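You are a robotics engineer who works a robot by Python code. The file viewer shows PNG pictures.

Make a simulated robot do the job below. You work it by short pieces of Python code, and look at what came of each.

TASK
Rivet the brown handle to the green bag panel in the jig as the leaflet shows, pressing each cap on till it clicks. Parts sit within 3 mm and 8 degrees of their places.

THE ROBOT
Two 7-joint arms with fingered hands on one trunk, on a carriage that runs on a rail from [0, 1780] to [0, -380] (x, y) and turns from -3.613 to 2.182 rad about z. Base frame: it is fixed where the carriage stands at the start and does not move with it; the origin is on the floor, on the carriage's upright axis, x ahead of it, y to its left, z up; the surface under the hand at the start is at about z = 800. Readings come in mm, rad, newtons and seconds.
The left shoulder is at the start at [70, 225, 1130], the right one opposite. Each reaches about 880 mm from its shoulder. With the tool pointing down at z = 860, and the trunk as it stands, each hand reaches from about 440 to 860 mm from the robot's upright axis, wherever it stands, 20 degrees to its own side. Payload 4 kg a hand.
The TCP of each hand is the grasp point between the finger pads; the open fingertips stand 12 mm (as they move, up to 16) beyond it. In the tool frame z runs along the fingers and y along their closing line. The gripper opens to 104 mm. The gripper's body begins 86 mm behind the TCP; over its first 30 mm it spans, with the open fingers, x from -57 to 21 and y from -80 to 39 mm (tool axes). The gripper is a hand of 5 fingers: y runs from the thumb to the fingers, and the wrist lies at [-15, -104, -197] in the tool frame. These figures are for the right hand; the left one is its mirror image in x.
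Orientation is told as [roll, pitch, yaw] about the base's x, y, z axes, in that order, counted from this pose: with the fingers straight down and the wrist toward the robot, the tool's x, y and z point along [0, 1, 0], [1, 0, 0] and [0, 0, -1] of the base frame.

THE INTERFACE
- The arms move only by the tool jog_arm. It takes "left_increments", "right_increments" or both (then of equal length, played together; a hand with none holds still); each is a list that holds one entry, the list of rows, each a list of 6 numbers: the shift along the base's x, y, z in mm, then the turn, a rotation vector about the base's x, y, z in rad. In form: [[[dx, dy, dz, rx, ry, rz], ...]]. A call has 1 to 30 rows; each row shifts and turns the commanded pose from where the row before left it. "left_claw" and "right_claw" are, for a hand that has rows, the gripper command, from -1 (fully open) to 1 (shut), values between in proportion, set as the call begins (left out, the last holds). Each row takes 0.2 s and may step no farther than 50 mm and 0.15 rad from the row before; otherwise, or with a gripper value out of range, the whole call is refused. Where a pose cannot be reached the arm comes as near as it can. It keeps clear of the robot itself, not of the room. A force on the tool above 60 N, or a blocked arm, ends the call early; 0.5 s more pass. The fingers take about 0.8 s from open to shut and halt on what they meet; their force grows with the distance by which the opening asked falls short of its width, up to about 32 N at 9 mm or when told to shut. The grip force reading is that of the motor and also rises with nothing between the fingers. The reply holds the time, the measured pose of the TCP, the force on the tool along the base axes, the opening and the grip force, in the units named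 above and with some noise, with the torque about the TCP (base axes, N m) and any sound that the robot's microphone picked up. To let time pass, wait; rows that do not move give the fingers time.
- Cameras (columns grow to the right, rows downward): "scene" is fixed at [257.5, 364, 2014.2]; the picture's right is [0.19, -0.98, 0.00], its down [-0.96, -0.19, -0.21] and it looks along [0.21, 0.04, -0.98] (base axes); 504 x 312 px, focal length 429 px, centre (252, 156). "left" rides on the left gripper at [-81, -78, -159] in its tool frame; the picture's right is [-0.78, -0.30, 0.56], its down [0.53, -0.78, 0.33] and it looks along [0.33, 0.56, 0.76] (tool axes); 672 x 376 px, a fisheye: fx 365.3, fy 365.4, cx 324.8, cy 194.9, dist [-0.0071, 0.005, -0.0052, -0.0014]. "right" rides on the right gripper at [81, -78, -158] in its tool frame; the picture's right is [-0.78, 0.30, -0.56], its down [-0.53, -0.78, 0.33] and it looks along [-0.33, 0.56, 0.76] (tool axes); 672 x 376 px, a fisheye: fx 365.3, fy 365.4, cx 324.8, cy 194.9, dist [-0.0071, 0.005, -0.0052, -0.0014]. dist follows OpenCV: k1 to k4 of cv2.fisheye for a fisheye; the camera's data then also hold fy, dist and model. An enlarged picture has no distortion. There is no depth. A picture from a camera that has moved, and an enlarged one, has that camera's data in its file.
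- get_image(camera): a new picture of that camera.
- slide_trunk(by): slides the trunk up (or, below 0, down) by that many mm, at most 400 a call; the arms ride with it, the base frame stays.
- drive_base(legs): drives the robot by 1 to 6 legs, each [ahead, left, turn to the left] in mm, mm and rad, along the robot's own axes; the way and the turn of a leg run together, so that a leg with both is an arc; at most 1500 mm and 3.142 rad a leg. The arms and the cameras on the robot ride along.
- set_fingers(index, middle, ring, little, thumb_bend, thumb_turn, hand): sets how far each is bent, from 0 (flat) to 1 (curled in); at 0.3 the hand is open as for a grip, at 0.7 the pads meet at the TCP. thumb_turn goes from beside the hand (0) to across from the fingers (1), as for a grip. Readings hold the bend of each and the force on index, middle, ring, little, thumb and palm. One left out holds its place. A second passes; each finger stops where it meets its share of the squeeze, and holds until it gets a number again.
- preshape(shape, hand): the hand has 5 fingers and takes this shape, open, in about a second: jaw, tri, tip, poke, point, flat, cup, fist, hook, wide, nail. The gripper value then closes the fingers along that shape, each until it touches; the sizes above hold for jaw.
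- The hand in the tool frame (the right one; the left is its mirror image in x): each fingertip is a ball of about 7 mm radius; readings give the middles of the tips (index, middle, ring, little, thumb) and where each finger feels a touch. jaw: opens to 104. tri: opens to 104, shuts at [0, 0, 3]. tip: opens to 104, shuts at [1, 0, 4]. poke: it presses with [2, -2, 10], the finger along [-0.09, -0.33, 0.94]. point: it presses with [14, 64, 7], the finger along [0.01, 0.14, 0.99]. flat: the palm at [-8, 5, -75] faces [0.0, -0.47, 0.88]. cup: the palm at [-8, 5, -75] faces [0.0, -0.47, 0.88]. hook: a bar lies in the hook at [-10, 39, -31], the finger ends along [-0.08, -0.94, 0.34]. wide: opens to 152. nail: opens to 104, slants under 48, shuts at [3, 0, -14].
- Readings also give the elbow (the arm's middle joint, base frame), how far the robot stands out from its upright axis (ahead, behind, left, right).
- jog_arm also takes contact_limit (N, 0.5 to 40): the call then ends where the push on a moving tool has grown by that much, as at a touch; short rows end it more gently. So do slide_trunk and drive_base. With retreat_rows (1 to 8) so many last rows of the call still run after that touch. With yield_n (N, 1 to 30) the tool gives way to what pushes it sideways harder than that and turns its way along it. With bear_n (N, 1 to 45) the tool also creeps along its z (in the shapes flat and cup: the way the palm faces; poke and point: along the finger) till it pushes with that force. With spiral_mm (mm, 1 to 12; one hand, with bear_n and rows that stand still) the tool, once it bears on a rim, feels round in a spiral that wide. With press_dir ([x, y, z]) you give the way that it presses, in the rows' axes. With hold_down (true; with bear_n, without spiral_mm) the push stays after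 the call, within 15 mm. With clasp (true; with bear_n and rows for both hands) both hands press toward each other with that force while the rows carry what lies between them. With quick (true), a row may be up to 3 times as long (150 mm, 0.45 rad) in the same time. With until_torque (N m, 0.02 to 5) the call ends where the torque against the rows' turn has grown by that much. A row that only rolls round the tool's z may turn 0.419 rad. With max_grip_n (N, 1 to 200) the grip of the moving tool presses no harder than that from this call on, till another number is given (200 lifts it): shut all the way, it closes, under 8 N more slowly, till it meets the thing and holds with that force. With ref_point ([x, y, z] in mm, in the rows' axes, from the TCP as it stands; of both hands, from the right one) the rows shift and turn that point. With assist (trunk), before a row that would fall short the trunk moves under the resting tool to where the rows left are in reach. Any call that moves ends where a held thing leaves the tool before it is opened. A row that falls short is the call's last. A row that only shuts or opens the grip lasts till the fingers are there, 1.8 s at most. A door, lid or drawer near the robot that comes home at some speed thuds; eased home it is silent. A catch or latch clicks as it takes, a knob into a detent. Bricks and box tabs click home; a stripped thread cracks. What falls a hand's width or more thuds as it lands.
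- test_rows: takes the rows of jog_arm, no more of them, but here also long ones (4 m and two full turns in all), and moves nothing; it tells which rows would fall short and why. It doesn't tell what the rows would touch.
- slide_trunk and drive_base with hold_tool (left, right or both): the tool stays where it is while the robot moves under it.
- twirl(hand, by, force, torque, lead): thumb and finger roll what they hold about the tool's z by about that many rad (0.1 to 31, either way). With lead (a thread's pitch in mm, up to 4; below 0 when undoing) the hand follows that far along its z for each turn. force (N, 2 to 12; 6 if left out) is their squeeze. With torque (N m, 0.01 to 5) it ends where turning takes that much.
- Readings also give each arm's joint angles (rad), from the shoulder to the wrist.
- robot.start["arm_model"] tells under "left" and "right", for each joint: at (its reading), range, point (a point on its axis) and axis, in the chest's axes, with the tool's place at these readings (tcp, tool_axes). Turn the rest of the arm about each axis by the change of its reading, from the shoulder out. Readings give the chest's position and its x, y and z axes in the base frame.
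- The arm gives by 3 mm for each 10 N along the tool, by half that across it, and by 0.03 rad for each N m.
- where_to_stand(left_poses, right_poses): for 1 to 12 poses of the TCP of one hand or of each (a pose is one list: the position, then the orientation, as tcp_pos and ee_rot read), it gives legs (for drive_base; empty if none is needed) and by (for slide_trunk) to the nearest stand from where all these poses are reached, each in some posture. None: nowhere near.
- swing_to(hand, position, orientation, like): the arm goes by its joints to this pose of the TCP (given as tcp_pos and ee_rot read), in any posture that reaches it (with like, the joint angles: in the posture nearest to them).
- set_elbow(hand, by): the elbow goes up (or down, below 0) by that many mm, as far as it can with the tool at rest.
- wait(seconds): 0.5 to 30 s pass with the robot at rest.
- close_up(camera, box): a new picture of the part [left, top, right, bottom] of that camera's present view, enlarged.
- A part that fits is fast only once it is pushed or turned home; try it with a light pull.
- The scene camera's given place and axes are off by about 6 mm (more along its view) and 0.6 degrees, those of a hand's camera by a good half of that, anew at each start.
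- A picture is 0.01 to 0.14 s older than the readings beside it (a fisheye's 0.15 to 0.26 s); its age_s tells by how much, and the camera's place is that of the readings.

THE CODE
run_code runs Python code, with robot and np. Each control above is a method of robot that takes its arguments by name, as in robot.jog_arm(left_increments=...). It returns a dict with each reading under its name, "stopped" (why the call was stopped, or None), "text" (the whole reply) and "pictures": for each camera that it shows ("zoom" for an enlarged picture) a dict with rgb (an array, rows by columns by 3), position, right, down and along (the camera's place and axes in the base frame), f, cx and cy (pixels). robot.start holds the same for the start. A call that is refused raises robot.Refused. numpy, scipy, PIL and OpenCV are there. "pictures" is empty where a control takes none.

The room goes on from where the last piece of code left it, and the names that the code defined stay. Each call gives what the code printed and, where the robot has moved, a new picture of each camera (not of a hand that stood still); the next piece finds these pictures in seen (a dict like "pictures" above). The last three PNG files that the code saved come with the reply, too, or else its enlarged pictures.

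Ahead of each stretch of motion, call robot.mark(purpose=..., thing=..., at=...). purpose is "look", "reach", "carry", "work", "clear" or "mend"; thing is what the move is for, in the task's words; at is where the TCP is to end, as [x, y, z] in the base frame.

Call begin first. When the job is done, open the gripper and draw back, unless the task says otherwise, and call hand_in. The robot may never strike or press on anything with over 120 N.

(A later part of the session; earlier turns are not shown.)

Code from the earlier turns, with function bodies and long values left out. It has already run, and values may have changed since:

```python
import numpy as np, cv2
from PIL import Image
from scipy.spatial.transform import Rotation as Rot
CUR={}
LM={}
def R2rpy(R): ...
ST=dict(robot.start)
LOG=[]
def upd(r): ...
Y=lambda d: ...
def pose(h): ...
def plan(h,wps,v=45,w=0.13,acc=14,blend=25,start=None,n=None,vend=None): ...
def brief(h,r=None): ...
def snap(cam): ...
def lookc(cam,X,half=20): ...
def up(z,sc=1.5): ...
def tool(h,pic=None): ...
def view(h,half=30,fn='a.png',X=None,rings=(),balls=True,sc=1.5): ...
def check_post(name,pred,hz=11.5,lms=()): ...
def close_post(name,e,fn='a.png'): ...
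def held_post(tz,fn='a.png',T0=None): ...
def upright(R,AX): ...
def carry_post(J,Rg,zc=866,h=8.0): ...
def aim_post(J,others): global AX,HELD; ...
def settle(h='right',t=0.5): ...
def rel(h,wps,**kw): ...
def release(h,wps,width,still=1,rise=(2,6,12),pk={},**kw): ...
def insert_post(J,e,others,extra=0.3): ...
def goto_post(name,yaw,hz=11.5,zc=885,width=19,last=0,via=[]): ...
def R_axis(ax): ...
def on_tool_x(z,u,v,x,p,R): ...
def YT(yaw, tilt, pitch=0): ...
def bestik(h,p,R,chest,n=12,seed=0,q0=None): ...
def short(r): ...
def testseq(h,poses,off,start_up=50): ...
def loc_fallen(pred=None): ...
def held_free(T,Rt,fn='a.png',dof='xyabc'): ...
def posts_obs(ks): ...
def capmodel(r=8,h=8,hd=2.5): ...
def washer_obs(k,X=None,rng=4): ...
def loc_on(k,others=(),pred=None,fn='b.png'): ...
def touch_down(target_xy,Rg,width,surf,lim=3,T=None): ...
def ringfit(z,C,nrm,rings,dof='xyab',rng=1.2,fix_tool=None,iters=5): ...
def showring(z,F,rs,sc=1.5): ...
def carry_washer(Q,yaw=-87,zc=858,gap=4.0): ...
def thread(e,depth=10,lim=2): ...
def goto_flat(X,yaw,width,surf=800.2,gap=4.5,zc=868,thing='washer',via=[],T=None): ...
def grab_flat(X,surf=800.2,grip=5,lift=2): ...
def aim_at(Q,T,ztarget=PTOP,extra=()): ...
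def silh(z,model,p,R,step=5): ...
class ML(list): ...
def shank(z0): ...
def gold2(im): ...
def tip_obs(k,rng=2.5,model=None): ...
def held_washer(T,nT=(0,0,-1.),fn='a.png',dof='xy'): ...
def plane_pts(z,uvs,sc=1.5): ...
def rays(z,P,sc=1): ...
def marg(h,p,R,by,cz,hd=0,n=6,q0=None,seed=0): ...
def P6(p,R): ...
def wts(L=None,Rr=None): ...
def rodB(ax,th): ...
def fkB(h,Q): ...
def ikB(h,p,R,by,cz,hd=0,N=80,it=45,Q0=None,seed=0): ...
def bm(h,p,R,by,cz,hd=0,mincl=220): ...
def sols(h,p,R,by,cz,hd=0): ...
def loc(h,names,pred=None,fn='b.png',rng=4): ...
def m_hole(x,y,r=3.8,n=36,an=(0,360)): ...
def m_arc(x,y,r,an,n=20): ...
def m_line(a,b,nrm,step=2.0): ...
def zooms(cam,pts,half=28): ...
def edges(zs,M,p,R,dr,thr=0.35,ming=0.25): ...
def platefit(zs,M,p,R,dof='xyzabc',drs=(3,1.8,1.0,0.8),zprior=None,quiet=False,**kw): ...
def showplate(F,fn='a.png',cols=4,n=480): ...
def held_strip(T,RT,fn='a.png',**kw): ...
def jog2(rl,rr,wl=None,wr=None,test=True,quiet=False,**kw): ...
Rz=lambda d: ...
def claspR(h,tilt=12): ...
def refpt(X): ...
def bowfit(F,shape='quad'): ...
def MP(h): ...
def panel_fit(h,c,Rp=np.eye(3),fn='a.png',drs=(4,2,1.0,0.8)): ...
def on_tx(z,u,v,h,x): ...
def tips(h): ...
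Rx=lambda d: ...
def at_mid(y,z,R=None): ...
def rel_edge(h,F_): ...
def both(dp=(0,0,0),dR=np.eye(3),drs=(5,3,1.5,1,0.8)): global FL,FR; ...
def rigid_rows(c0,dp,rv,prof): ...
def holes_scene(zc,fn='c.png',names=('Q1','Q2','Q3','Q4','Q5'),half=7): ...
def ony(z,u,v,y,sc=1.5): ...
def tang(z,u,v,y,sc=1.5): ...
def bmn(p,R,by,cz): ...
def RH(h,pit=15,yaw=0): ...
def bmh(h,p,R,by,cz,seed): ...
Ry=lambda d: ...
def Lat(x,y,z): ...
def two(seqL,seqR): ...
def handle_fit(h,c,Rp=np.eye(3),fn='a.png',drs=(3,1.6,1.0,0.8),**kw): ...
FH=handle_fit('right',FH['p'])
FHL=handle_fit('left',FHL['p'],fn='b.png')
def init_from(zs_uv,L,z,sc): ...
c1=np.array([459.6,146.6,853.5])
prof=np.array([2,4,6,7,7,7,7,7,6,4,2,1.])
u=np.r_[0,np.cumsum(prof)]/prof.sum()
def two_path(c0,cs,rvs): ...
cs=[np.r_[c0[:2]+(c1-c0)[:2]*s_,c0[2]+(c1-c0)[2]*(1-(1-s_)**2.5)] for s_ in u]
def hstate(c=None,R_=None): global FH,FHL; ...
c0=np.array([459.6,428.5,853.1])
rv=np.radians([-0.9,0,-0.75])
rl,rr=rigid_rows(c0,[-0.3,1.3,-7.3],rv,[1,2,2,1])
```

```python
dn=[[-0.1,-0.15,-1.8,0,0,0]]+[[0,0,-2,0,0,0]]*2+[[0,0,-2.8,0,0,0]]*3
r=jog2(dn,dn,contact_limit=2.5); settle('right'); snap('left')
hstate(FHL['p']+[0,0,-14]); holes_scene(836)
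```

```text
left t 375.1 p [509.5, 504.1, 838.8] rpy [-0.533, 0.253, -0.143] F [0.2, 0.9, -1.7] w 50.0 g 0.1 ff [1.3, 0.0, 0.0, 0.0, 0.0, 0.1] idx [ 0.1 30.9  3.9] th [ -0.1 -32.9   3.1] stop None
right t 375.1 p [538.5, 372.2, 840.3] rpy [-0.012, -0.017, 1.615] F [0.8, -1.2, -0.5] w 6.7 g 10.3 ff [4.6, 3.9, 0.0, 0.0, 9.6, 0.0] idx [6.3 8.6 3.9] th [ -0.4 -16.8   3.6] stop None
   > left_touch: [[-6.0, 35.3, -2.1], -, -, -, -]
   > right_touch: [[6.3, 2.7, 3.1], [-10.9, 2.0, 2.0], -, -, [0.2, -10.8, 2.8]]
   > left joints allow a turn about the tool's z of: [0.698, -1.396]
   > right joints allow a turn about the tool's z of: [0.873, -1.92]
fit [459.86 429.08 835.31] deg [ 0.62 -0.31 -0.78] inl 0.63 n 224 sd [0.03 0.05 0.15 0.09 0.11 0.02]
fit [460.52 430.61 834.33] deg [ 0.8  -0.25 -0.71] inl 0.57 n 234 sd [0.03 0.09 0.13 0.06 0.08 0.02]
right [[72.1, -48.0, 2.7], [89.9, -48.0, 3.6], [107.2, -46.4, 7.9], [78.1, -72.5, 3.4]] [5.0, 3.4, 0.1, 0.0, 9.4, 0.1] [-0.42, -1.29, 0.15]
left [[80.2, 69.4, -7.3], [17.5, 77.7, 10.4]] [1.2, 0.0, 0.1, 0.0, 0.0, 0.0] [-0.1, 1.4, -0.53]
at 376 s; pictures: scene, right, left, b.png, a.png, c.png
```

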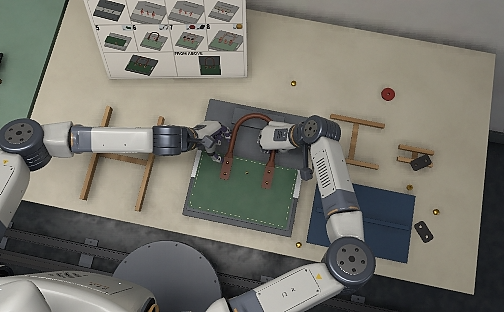

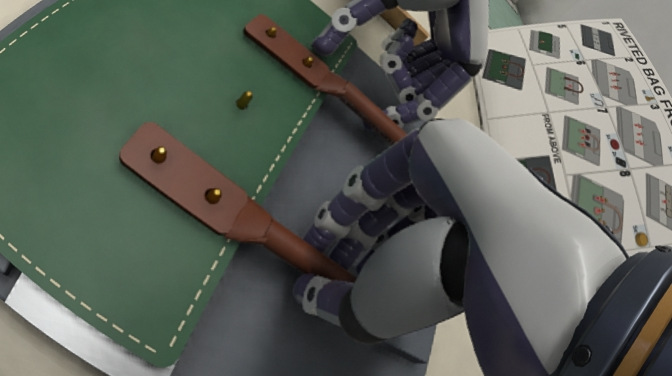

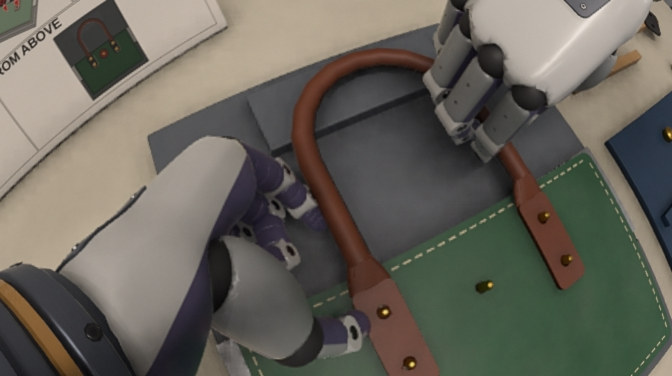

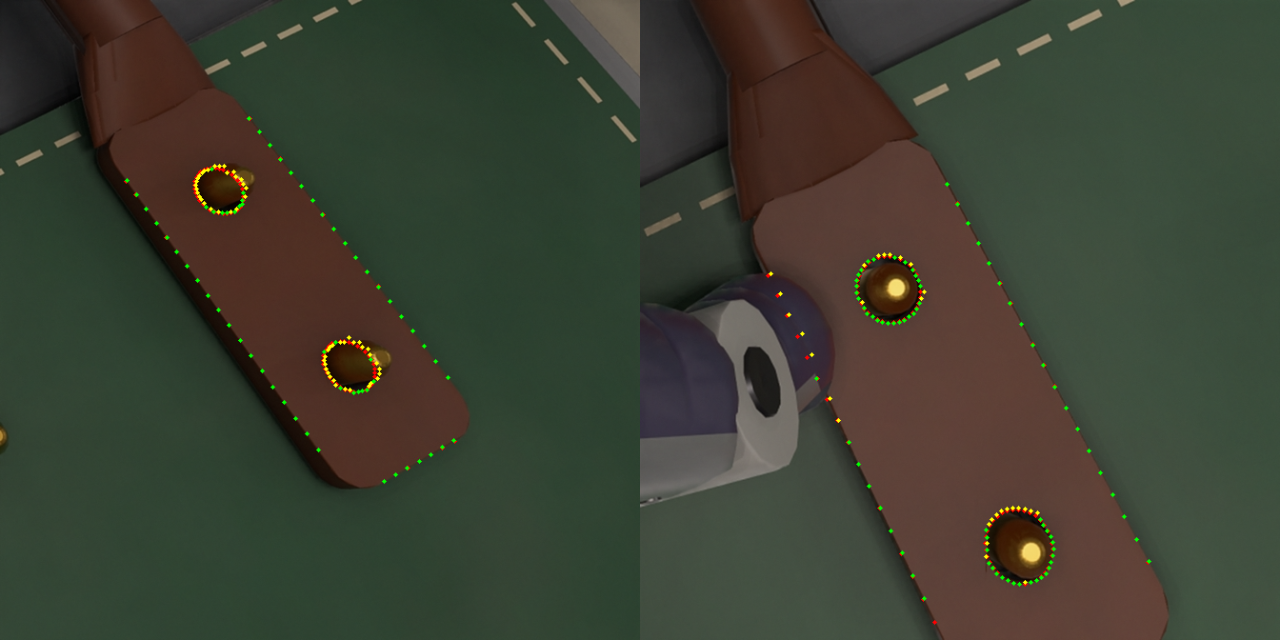

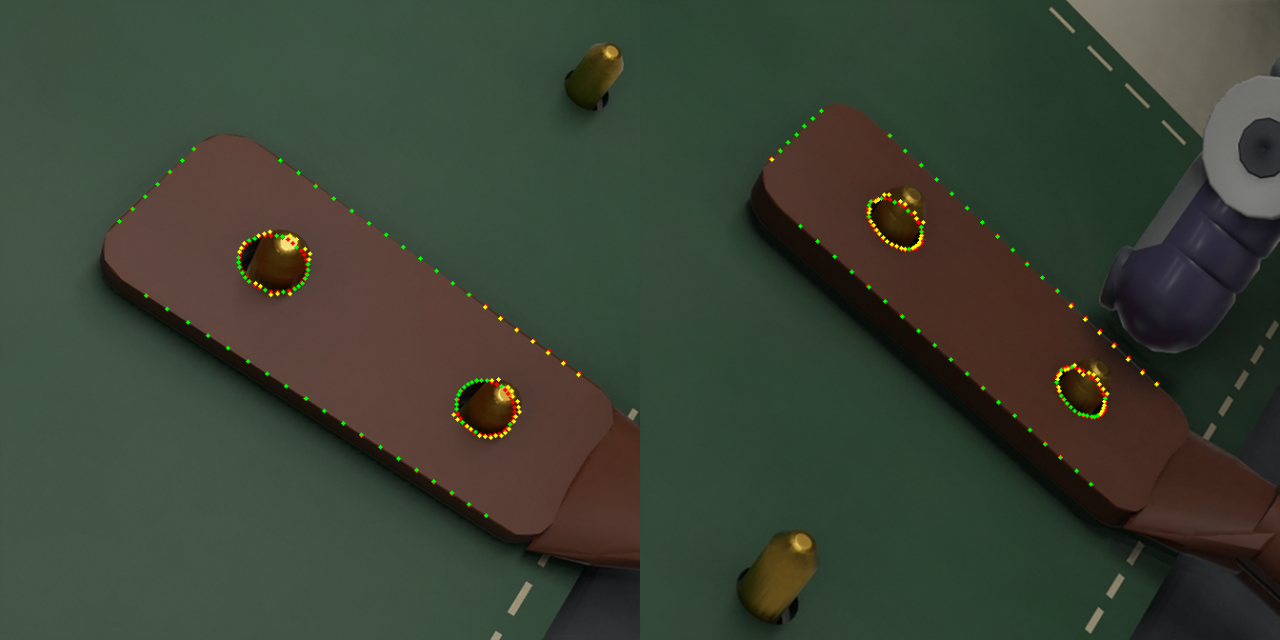

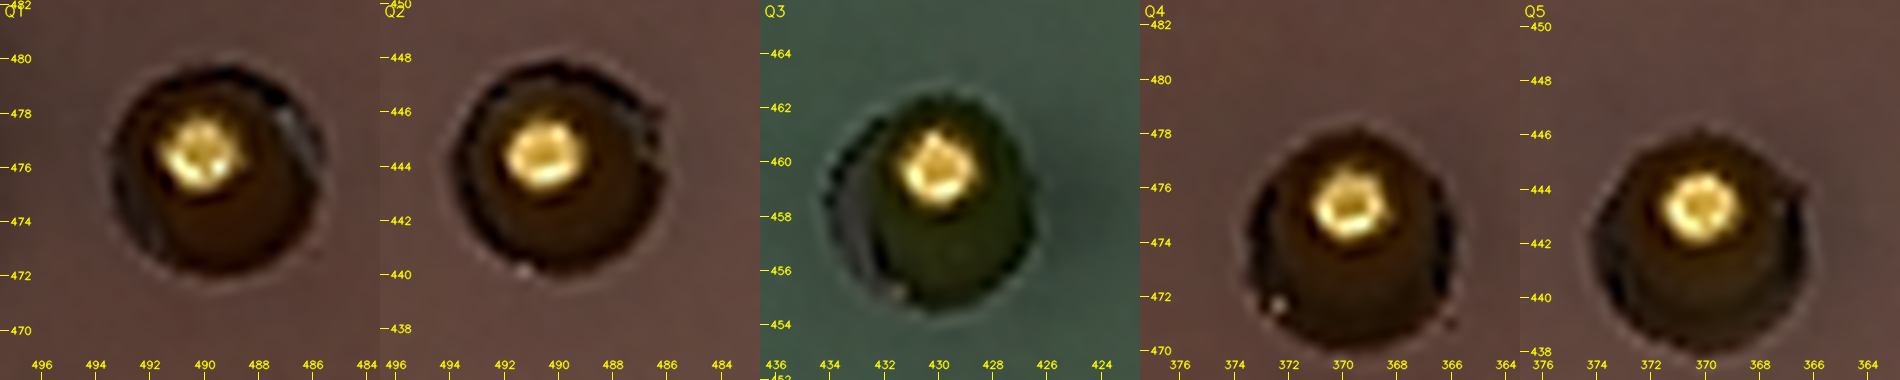

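```python
import inspect
for c in ('scene','left','right'): snap(c)
Image.fromarray(CUR['left']['rgb']).resize((1344,752),Image.LANCZOS).save('a.png')
Image.fromarray(CUR['right']['rgb']).resize((1344,752),Image.LANCZOS).save('b.png')
Image.fromarray(CUR['scene']['rgb']).resize((1512,936),Image.LANCZOS).save('c.png')
for h in('left','right'):
    p,R=tool(h); print(h,p,np.degrees(R2rpy(R)),tips(h)); brief(h)
print({k:v for k,v in ST.items() if k not in('text',)})
print({k:np.round(v,1) for k,v in LM.items()})
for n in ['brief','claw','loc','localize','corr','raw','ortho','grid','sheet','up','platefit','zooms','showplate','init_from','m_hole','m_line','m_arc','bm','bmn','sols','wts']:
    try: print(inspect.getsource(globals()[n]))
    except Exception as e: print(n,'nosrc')
```

```text
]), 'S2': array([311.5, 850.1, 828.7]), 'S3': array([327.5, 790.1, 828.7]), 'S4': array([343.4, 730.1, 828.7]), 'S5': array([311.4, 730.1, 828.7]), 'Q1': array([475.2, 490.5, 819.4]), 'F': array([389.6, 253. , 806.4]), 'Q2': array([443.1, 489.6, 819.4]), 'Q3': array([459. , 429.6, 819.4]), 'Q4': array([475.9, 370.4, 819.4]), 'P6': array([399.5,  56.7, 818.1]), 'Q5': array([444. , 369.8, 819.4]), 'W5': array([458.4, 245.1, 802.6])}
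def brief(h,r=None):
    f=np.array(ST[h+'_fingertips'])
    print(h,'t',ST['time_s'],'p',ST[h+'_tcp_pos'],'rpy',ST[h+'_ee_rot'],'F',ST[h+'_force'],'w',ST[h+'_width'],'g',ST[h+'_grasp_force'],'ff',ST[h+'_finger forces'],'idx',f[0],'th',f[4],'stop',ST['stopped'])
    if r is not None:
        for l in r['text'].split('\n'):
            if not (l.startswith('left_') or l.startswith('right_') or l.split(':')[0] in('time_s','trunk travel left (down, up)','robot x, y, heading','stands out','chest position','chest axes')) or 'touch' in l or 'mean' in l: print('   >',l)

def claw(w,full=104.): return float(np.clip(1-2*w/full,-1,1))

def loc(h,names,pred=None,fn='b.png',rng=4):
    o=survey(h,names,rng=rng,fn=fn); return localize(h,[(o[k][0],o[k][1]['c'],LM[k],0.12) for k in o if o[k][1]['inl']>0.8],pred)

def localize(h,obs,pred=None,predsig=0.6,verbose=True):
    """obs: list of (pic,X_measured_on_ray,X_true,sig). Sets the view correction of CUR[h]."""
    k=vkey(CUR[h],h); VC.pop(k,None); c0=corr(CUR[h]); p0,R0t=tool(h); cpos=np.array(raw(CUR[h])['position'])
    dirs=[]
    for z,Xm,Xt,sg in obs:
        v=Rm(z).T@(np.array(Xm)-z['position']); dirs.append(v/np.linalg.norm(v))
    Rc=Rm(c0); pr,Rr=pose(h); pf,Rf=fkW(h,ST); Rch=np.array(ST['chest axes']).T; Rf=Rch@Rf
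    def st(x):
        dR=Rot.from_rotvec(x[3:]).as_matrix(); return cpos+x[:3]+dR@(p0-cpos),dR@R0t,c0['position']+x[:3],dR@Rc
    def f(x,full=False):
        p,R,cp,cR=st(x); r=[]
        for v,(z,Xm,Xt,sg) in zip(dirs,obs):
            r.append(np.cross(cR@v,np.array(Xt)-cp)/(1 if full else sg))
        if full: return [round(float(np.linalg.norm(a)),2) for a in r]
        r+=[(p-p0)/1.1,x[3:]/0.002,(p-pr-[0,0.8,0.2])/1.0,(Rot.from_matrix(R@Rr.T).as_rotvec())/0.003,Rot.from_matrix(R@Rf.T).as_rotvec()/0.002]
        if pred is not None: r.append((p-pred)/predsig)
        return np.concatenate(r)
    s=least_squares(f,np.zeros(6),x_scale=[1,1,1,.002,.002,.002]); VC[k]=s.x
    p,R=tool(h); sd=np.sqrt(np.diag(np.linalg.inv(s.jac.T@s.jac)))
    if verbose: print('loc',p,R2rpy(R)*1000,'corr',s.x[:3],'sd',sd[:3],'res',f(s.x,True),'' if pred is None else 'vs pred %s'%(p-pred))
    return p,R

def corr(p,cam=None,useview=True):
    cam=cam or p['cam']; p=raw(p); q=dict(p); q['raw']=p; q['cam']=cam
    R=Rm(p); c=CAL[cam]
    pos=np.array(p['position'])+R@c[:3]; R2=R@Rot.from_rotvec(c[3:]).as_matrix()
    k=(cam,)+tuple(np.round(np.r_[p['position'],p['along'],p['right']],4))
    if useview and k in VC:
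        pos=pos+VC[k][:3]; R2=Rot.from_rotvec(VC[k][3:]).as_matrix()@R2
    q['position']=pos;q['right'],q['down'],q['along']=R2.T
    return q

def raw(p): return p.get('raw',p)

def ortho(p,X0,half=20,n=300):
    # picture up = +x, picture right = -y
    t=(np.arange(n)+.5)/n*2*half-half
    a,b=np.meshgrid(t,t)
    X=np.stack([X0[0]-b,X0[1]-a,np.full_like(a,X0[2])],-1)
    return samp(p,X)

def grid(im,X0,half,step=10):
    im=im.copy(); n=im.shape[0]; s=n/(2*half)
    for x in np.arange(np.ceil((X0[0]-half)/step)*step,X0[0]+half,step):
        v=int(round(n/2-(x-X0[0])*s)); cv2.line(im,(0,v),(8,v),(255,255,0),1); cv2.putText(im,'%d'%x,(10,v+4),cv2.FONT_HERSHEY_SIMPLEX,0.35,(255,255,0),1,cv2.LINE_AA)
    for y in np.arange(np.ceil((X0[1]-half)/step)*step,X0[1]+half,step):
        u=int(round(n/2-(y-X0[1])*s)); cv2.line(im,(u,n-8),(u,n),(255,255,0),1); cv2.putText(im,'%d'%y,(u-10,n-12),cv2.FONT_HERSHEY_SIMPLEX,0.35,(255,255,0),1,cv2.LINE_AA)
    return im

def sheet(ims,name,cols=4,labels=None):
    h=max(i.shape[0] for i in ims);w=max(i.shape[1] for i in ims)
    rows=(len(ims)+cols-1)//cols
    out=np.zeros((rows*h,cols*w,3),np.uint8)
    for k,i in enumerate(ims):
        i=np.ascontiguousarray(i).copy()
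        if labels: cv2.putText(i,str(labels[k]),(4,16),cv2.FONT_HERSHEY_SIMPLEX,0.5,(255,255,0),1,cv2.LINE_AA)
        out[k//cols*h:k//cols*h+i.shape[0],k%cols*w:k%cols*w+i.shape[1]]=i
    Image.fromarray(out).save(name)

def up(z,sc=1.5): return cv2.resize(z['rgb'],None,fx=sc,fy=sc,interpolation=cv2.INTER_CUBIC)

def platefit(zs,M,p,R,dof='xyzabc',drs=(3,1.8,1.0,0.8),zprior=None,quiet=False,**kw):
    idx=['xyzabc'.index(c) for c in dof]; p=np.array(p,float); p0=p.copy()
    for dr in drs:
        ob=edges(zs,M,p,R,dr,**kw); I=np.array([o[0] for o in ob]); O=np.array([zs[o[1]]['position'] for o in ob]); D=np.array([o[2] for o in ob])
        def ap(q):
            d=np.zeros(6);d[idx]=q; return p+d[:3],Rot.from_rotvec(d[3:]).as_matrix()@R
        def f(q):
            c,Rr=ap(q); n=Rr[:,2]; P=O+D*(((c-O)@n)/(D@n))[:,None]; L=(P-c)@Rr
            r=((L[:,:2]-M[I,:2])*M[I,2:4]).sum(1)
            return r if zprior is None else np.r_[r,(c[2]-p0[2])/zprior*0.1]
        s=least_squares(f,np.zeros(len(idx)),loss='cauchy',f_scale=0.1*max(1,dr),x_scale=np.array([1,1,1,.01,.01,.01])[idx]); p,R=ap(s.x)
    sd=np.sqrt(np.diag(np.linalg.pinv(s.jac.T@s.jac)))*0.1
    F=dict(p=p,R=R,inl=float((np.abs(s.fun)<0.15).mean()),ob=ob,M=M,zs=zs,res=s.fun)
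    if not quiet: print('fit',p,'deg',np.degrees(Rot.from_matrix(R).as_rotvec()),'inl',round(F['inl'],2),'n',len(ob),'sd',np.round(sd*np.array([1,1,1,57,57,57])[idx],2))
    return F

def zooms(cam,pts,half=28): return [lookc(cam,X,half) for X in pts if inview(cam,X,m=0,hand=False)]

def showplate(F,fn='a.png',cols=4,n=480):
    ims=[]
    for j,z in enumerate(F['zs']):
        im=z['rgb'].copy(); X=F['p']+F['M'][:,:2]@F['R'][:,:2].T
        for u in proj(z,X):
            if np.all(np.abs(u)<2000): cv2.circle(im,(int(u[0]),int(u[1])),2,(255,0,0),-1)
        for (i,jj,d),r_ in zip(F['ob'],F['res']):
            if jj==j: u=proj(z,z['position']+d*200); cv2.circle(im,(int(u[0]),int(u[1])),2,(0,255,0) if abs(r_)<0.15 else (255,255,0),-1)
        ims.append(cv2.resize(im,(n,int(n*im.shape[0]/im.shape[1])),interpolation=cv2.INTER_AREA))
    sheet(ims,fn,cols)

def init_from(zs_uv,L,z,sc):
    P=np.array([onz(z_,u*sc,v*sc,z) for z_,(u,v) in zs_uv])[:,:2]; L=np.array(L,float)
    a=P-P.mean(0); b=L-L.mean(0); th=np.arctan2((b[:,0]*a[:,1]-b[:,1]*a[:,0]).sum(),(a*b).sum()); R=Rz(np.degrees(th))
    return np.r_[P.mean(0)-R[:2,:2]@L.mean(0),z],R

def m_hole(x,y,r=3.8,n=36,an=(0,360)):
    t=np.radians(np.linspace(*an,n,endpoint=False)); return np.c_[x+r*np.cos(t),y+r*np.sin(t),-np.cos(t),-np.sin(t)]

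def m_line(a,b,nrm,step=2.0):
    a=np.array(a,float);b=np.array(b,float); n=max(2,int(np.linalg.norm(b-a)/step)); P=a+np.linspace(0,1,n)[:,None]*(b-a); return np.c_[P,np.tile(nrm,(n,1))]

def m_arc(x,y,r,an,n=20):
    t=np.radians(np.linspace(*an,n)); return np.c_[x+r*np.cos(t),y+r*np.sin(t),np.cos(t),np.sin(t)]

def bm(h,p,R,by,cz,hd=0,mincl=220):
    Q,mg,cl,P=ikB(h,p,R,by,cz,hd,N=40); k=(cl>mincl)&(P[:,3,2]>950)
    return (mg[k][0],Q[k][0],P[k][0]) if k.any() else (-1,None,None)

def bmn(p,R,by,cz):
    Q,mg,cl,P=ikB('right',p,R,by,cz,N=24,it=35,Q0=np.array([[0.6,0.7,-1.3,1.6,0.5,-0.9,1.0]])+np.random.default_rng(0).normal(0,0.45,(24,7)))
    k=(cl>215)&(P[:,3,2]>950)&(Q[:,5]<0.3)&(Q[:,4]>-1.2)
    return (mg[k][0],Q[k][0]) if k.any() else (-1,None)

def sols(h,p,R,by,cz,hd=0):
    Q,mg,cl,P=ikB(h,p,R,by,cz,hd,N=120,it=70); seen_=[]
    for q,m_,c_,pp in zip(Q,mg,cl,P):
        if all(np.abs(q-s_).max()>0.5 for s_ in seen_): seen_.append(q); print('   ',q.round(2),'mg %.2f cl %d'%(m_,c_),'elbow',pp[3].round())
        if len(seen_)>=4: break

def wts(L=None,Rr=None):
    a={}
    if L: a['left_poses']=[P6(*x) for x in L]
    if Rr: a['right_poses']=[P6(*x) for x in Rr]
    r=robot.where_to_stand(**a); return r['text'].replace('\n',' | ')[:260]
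at 376 s; pictures: a.png, b.png, c.png
```

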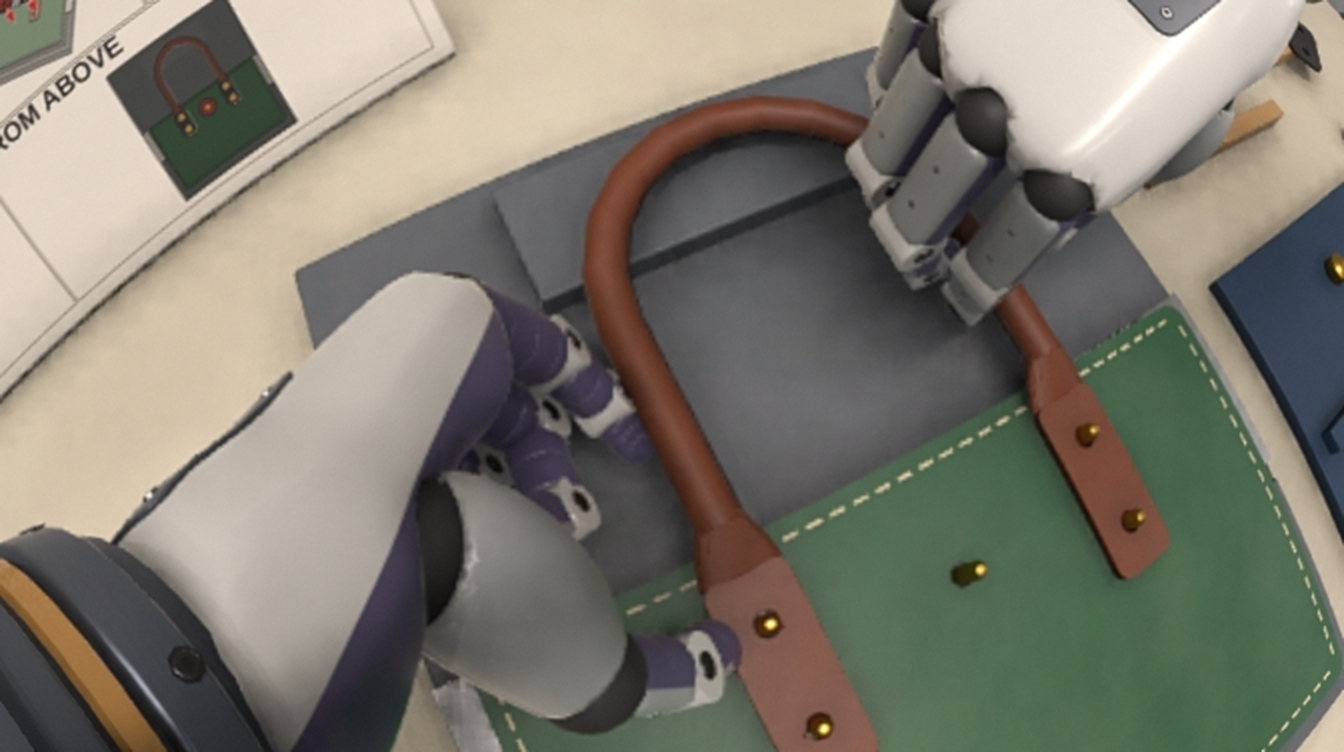

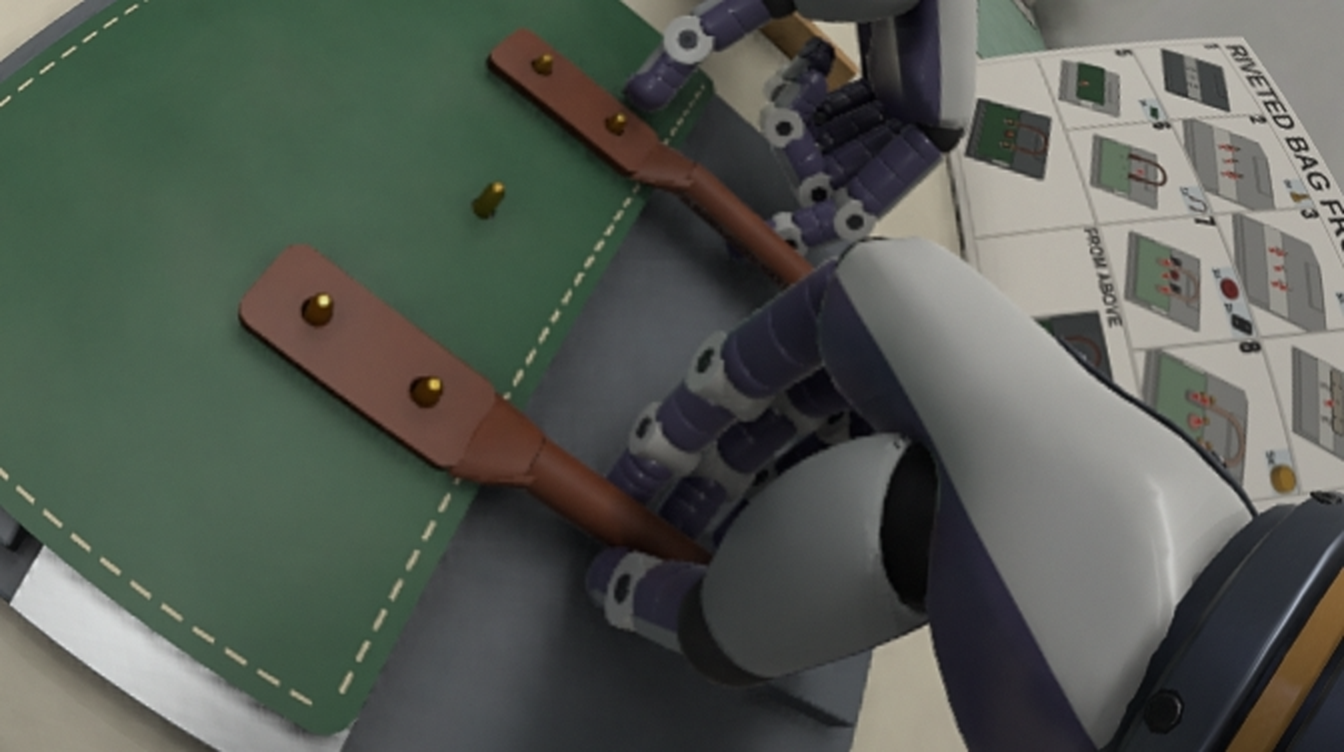

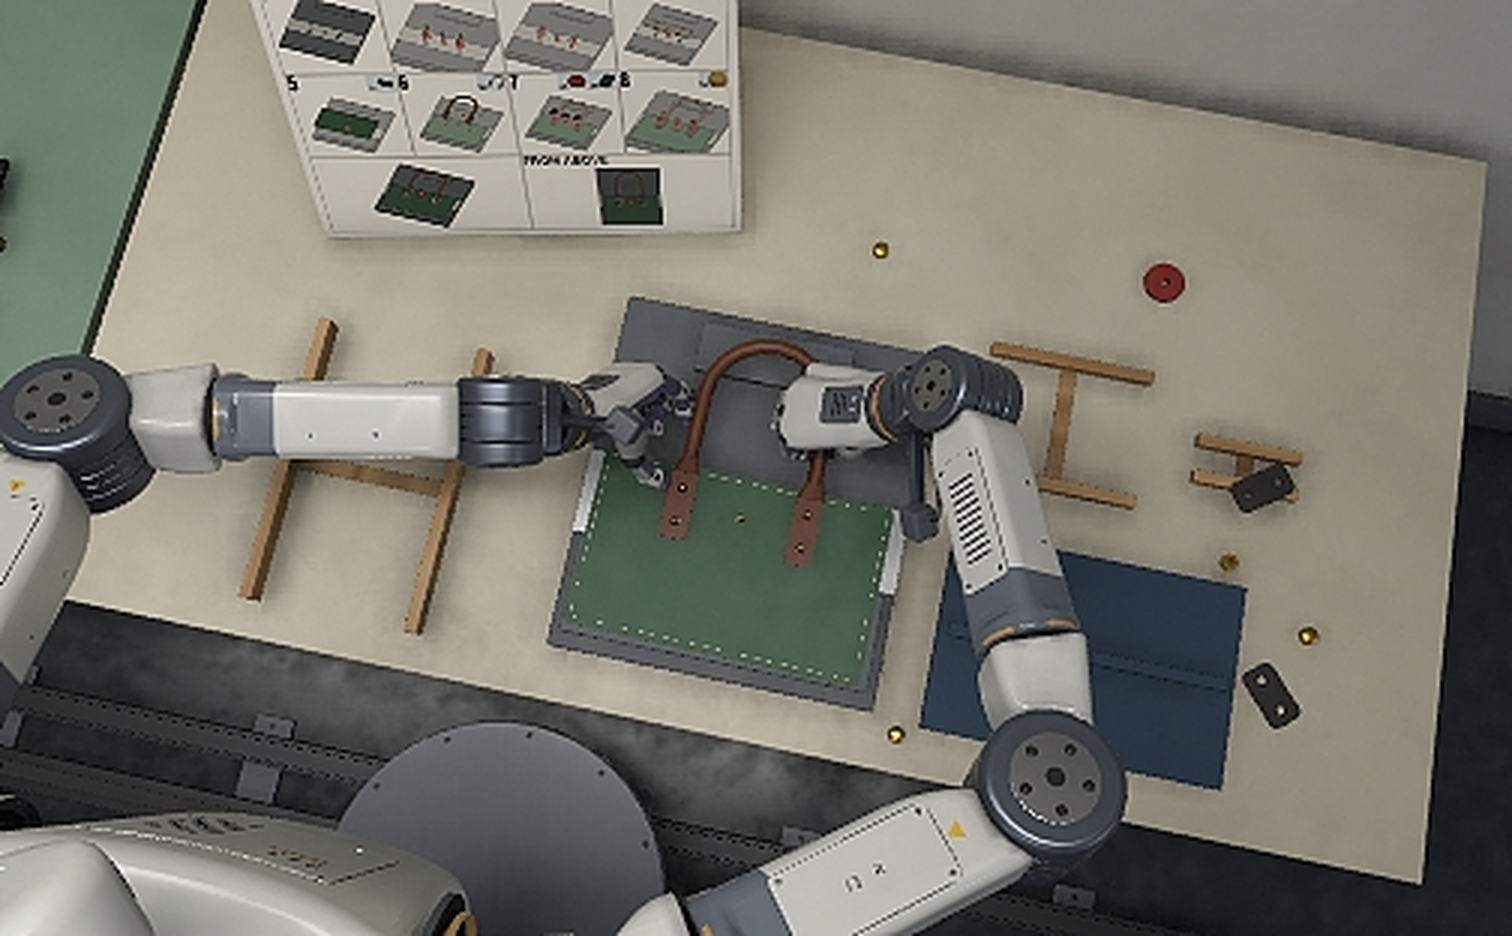

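```python
for h in('left','right'):
    p,R=tool(h); print(h,p,np.degrees(R2rpy(R)),tips(h)); brief(h)
robot.mark(purpose='carry',thing='brown handle',at=[538.5,372,837])
r=jog2([[0,0,-0.6,0,0,0]]*3+[[0]*6],[[0,0,-0.8,0,0,0]]*4,contact_limit=3)
settle('left');snap('right')
for h in('left','right'):
    p,R=tool(h); print(h,p,np.degrees(R2rpy(R)),tips(h)); brief(h)
view('right',half=45,fn='a.png',X=[470,370,832],balls=False); view('left',half=45,fn='b.png',X=[490,490,832],balls=False)
```

```text
left [510.76 503.41 840.94] [-30.55  14.49  -8.25] [[541.07 497.44 829.24]
 [478.35 506.43 846.64]]
left t 375.7 p [509.6, 504.4, 838.7] rpy [-0.535, 0.253, -0.143] F [0.8, 1.0, -0.6] w 50.9 g 0.1 ff [1.2, 0.0, 0.1, 0.0, 0.0, 0.0] idx [ 0.5 32.8  3.9] th [ -0.1 -32.9   3.1] stop None
right [538.68 373.36 840.54] [-0.66 -0.73 92.66] [[532.03 381.71 836.68]
 [537.67 357.14 837.02]]
right t 375.7 p [538.6, 372.0, 840.4] rpy [-0.014, -0.015, 1.616] F [-0.3, -1.6, 0.0] w 6.8 g 10.0 ff [5.0, 3.4, 0.1, 0.0, 9.4, 0.1] idx [6.3 8.6 3.9] th [  1.8 -16.2   3.3] stop None
left t 376.8 p [511.2, 504.8, 837.2] rpy [-0.535, 0.251, -0.143] F [-0.2, 0.7, 0.0] w 50.3 g 0.0 ff [1.0, 0.0, 0.1, 0.0, 0.0, 0.0] idx [-1.6 32.3  3.9] th [ -0.1 -32.9   3.1] stop None
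right t 376.8 p [539.3, 372.9, 838.0] rpy [-0.014, -0.015, 1.616] F [-0.4, -1.1, 0.5] w 6.9 g 10.2 ff [5.0, 3.5, 0.1, 0.1, 9.5, 0.1] idx [6.3 8.6 3.9] th [  0.9 -16.7   2.6] stop None
   > left_touch: [[-7.0, 34.4, -3.4], -, -, -, -]
   > right_touch: [[6.3, 4.0, 2.4], [-10.8, 1.5, 2.7], -, -, [0.0, -10.4, 3.3]]
   > left joints allow a turn about the tool's z of: [0.698, -1.396]
   > right joints allow a turn about the tool's z of: [0.873, -1.92]
left [510.56 503.32 838.97] [-30.59  14.45  -8.34] [[540.01 497.95 827.22]
 [478.15 506.39 844.65]]
left t 377.3 p [511.0, 504.4, 837.2] rpy [-0.534, 0.252, -0.145] F [-0.2, -0.4, 1.8] w 49.6 g 0.0 ff [1.5, 0.0, 0.0, 0.1, 0.1, 0.0] idx [ 1.1 31.9  3.9] th [ -0.1 -32.9   3.1] stop None
right [538.41 372.81 838.94] [-0.78 -0.74 92.6 ] [[531.78 381.17 835.06]
 [538.37 357.34 835.03]]
right t 377.3 p [539.2, 373.0, 838.0] rpy [-0.014, -0.015, 1.616] F [1.0, -0.9, 2.0] w 6.9 g 9.8 ff [5.1, 3.9, 0.0, 0.0, 9.4, 0.0] idx [6.3 8.6 3.9] th [  0.8 -15.5   3.7] stop None
at 378 s; pictures: scene, a.png, b.png
```

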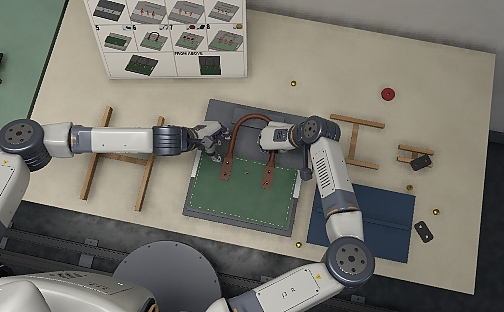

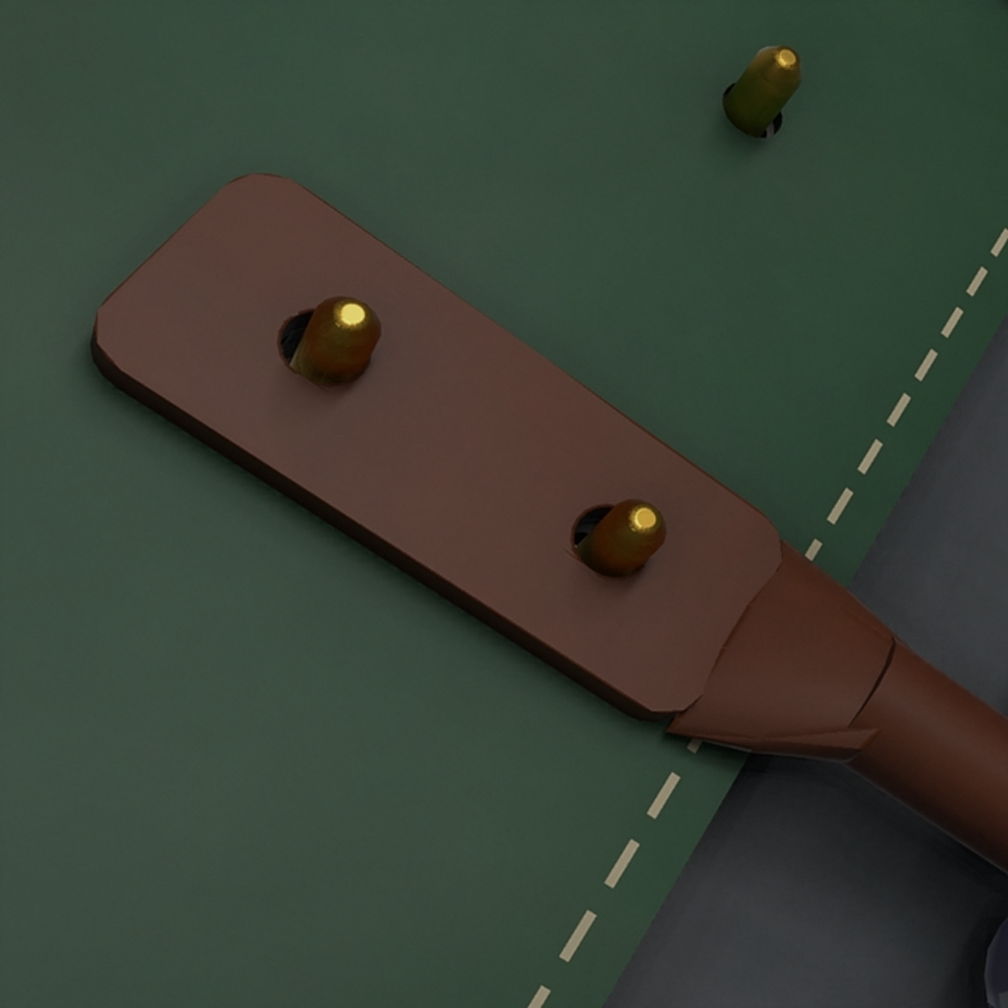

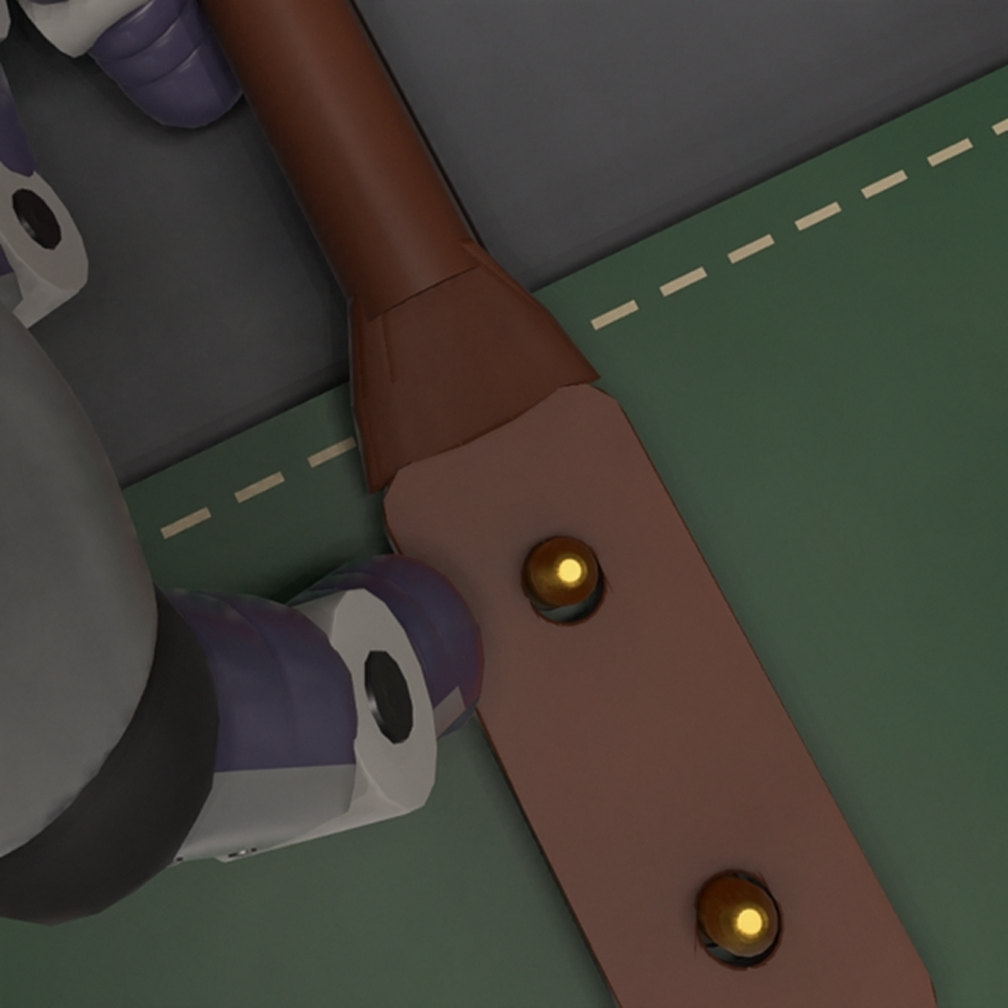

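```python
pl,Rl=pose('left'); pr,Rr=pose('right')
rl=[[0,2,0,0,0,0],[0,4,0,0,0,0],[0,7,1,0,0,0],[0,9,5,0,0,0]]
rl+=plan('left',[(pl+[-10,50,45],Rl),([440,705,905],YT(0,-25))],start=(pl+[0,22,6],Rl),v=40,acc=12)
rr=[[0]*6]*3+[[0,0,3,0,0,0],[0,0,8,0,0,0]]
rr+=plan('right',[(pr+[0,0,42],Rr),([590,365,895],Y(60))],start=(pr+[0,0,11],Rr),v=40,acc=12)
print(len(rl),len(rr))
robot.mark(purpose='clear',thing='brown handle',at=[590,365,895])
r=jog2(rl,rr,wr=32)
settle('left');snap('right');snap('scene')
z=lookc('scene',[520,430,830],110); Image.fromarray(up(z,1.5)).save('a.png')
view('left',half=80,fn='b.png',X=[500,440,832],balls=False); view('right',half=80,fn='c.png',X=[500,430,832],balls=False)
```

```text
13 14
left t 380.8 p [440.4, 704.7, 902.7] rpy [-0.435, 0.001, 0.003] F [0.6, 0.4, 0.5] w 50.5 g 0.1 ff [0.1, 0.0, 0.0, 0.0, 0.0, 0.0] idx [ 0.3 32.2  3.8] th [ -0.1 -32.9   3.1] stop None
right t 380.8 p [590.5, 363.6, 894.1] rpy [0.005, 0.0, 1.045] F [0.0, -0.1, -0.2] w 30.6 g 0.0 ff [0.0, 0.1, 0.1, 0.0, 0.1, 0.0] idx [ 6.  23.   3.8] th [  0.2 -23.4   2.9] stop None
   > left joints allow a turn about the tool's z of: [6.283, -1.571]
   > right joints allow a turn about the tool's z of: [3.491, -2.269]
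at 381 s; pictures: scene, right, left, a.png, b.png, c.png
```

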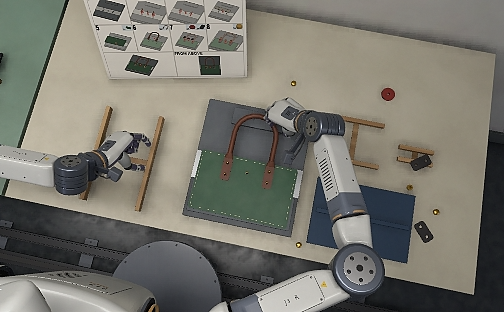

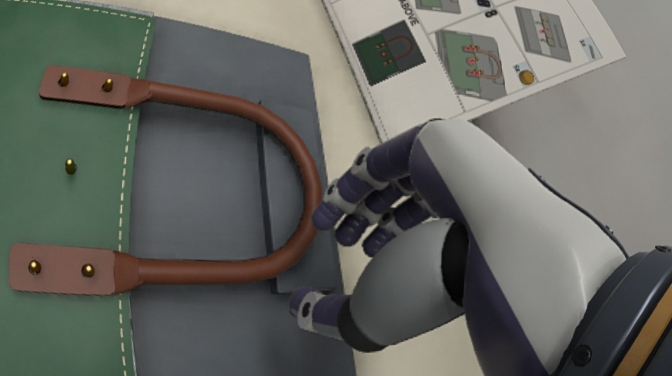

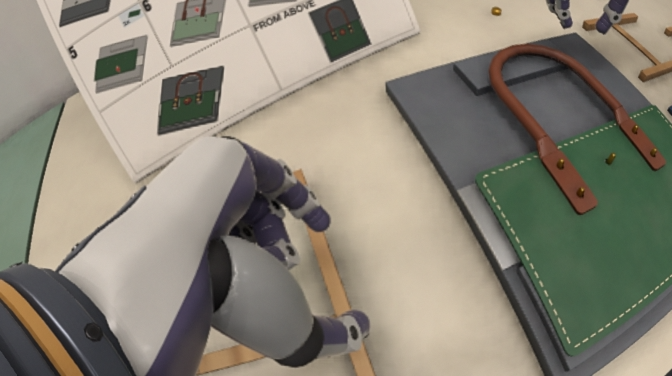

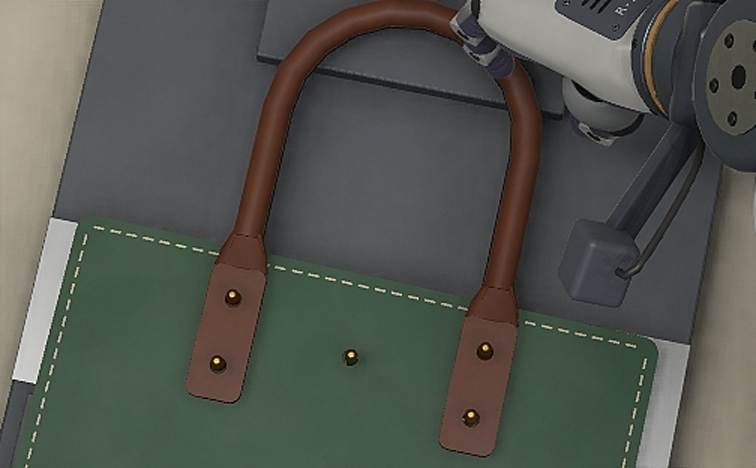

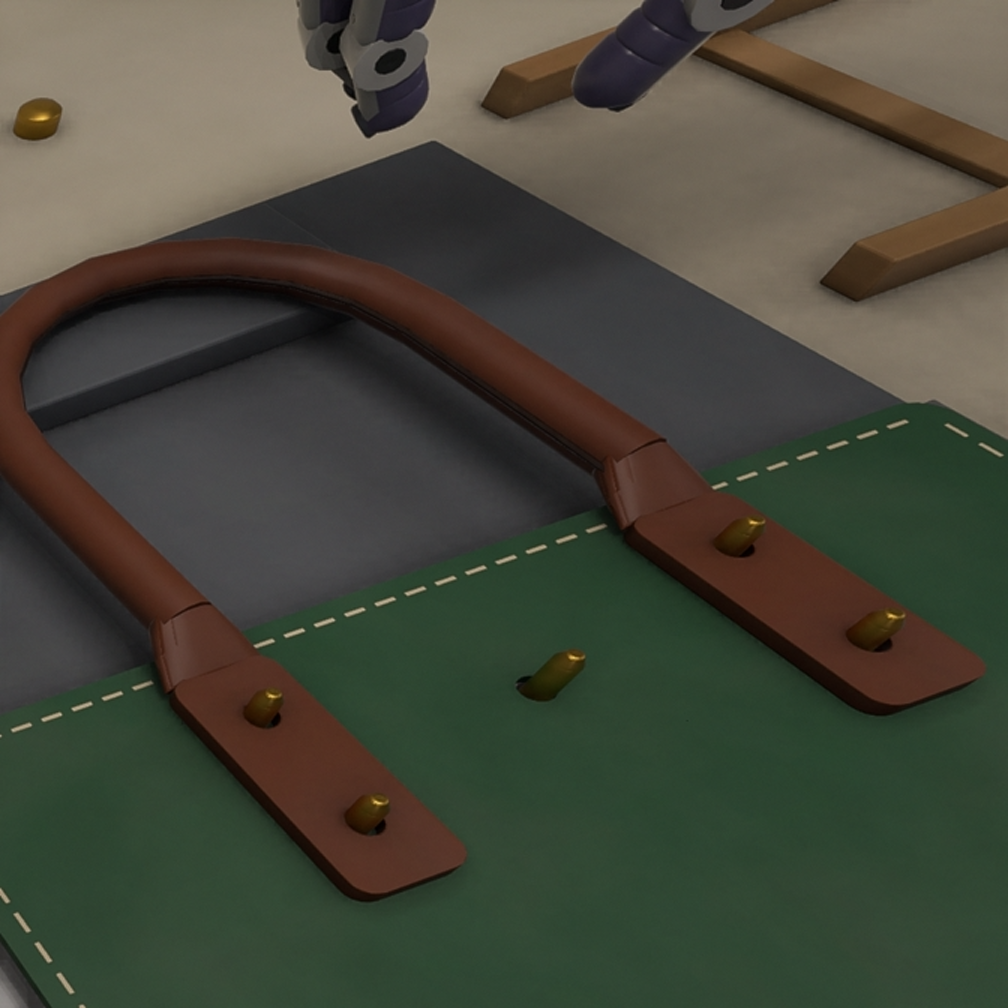

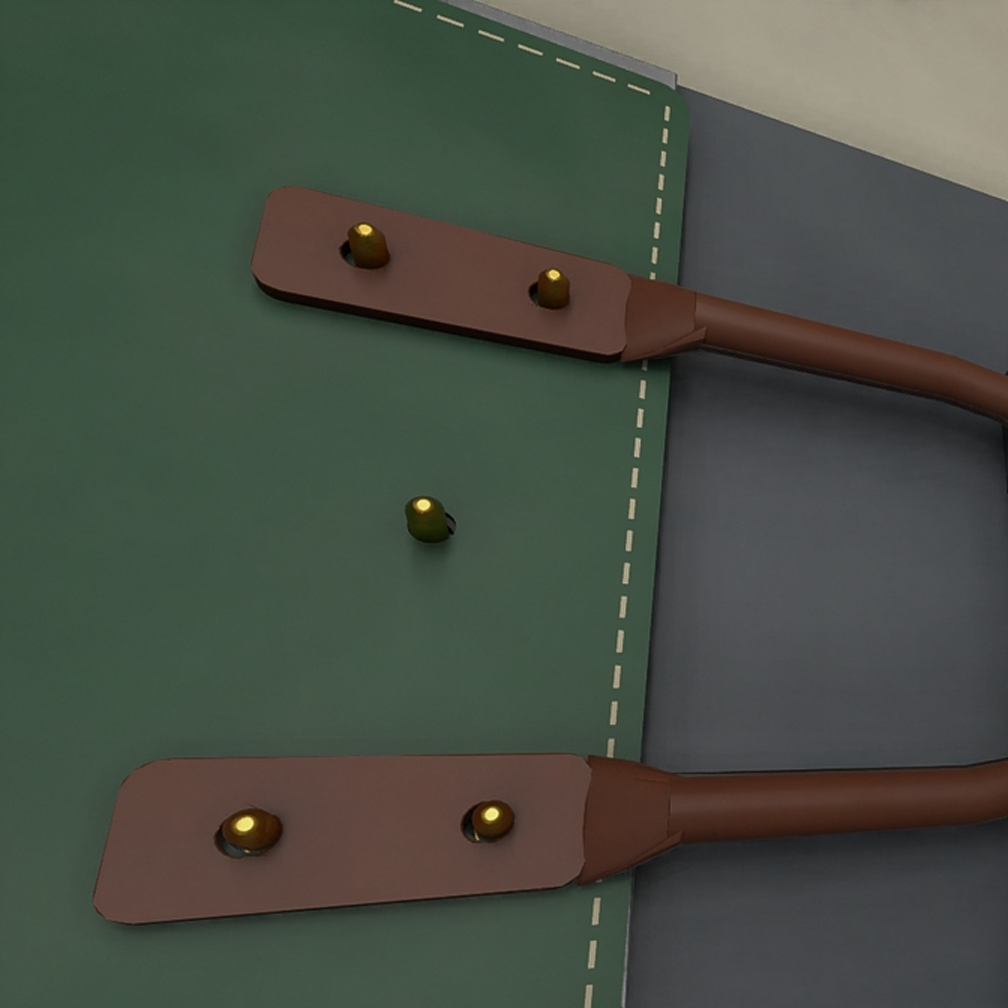

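```python
r=robot.close_up(camera='right',box=[430,0,560,110]); Image.fromarray(up(r['pictures']['zoom'],1.5)).save('a.png')
r=robot.close_up(camera='left',box=[140,50,240,150]); Image.fromarray(up(r['pictures']['zoom'],1.5)).save('b.png')
r=robot.close_up(camera='left',box=[290,0,390,80]); Image.fromarray(up(r['pictures']['zoom'],1.5)).save('c.png')
```

```text
at 381 s; pictures: a.png, b.png, c.png
```

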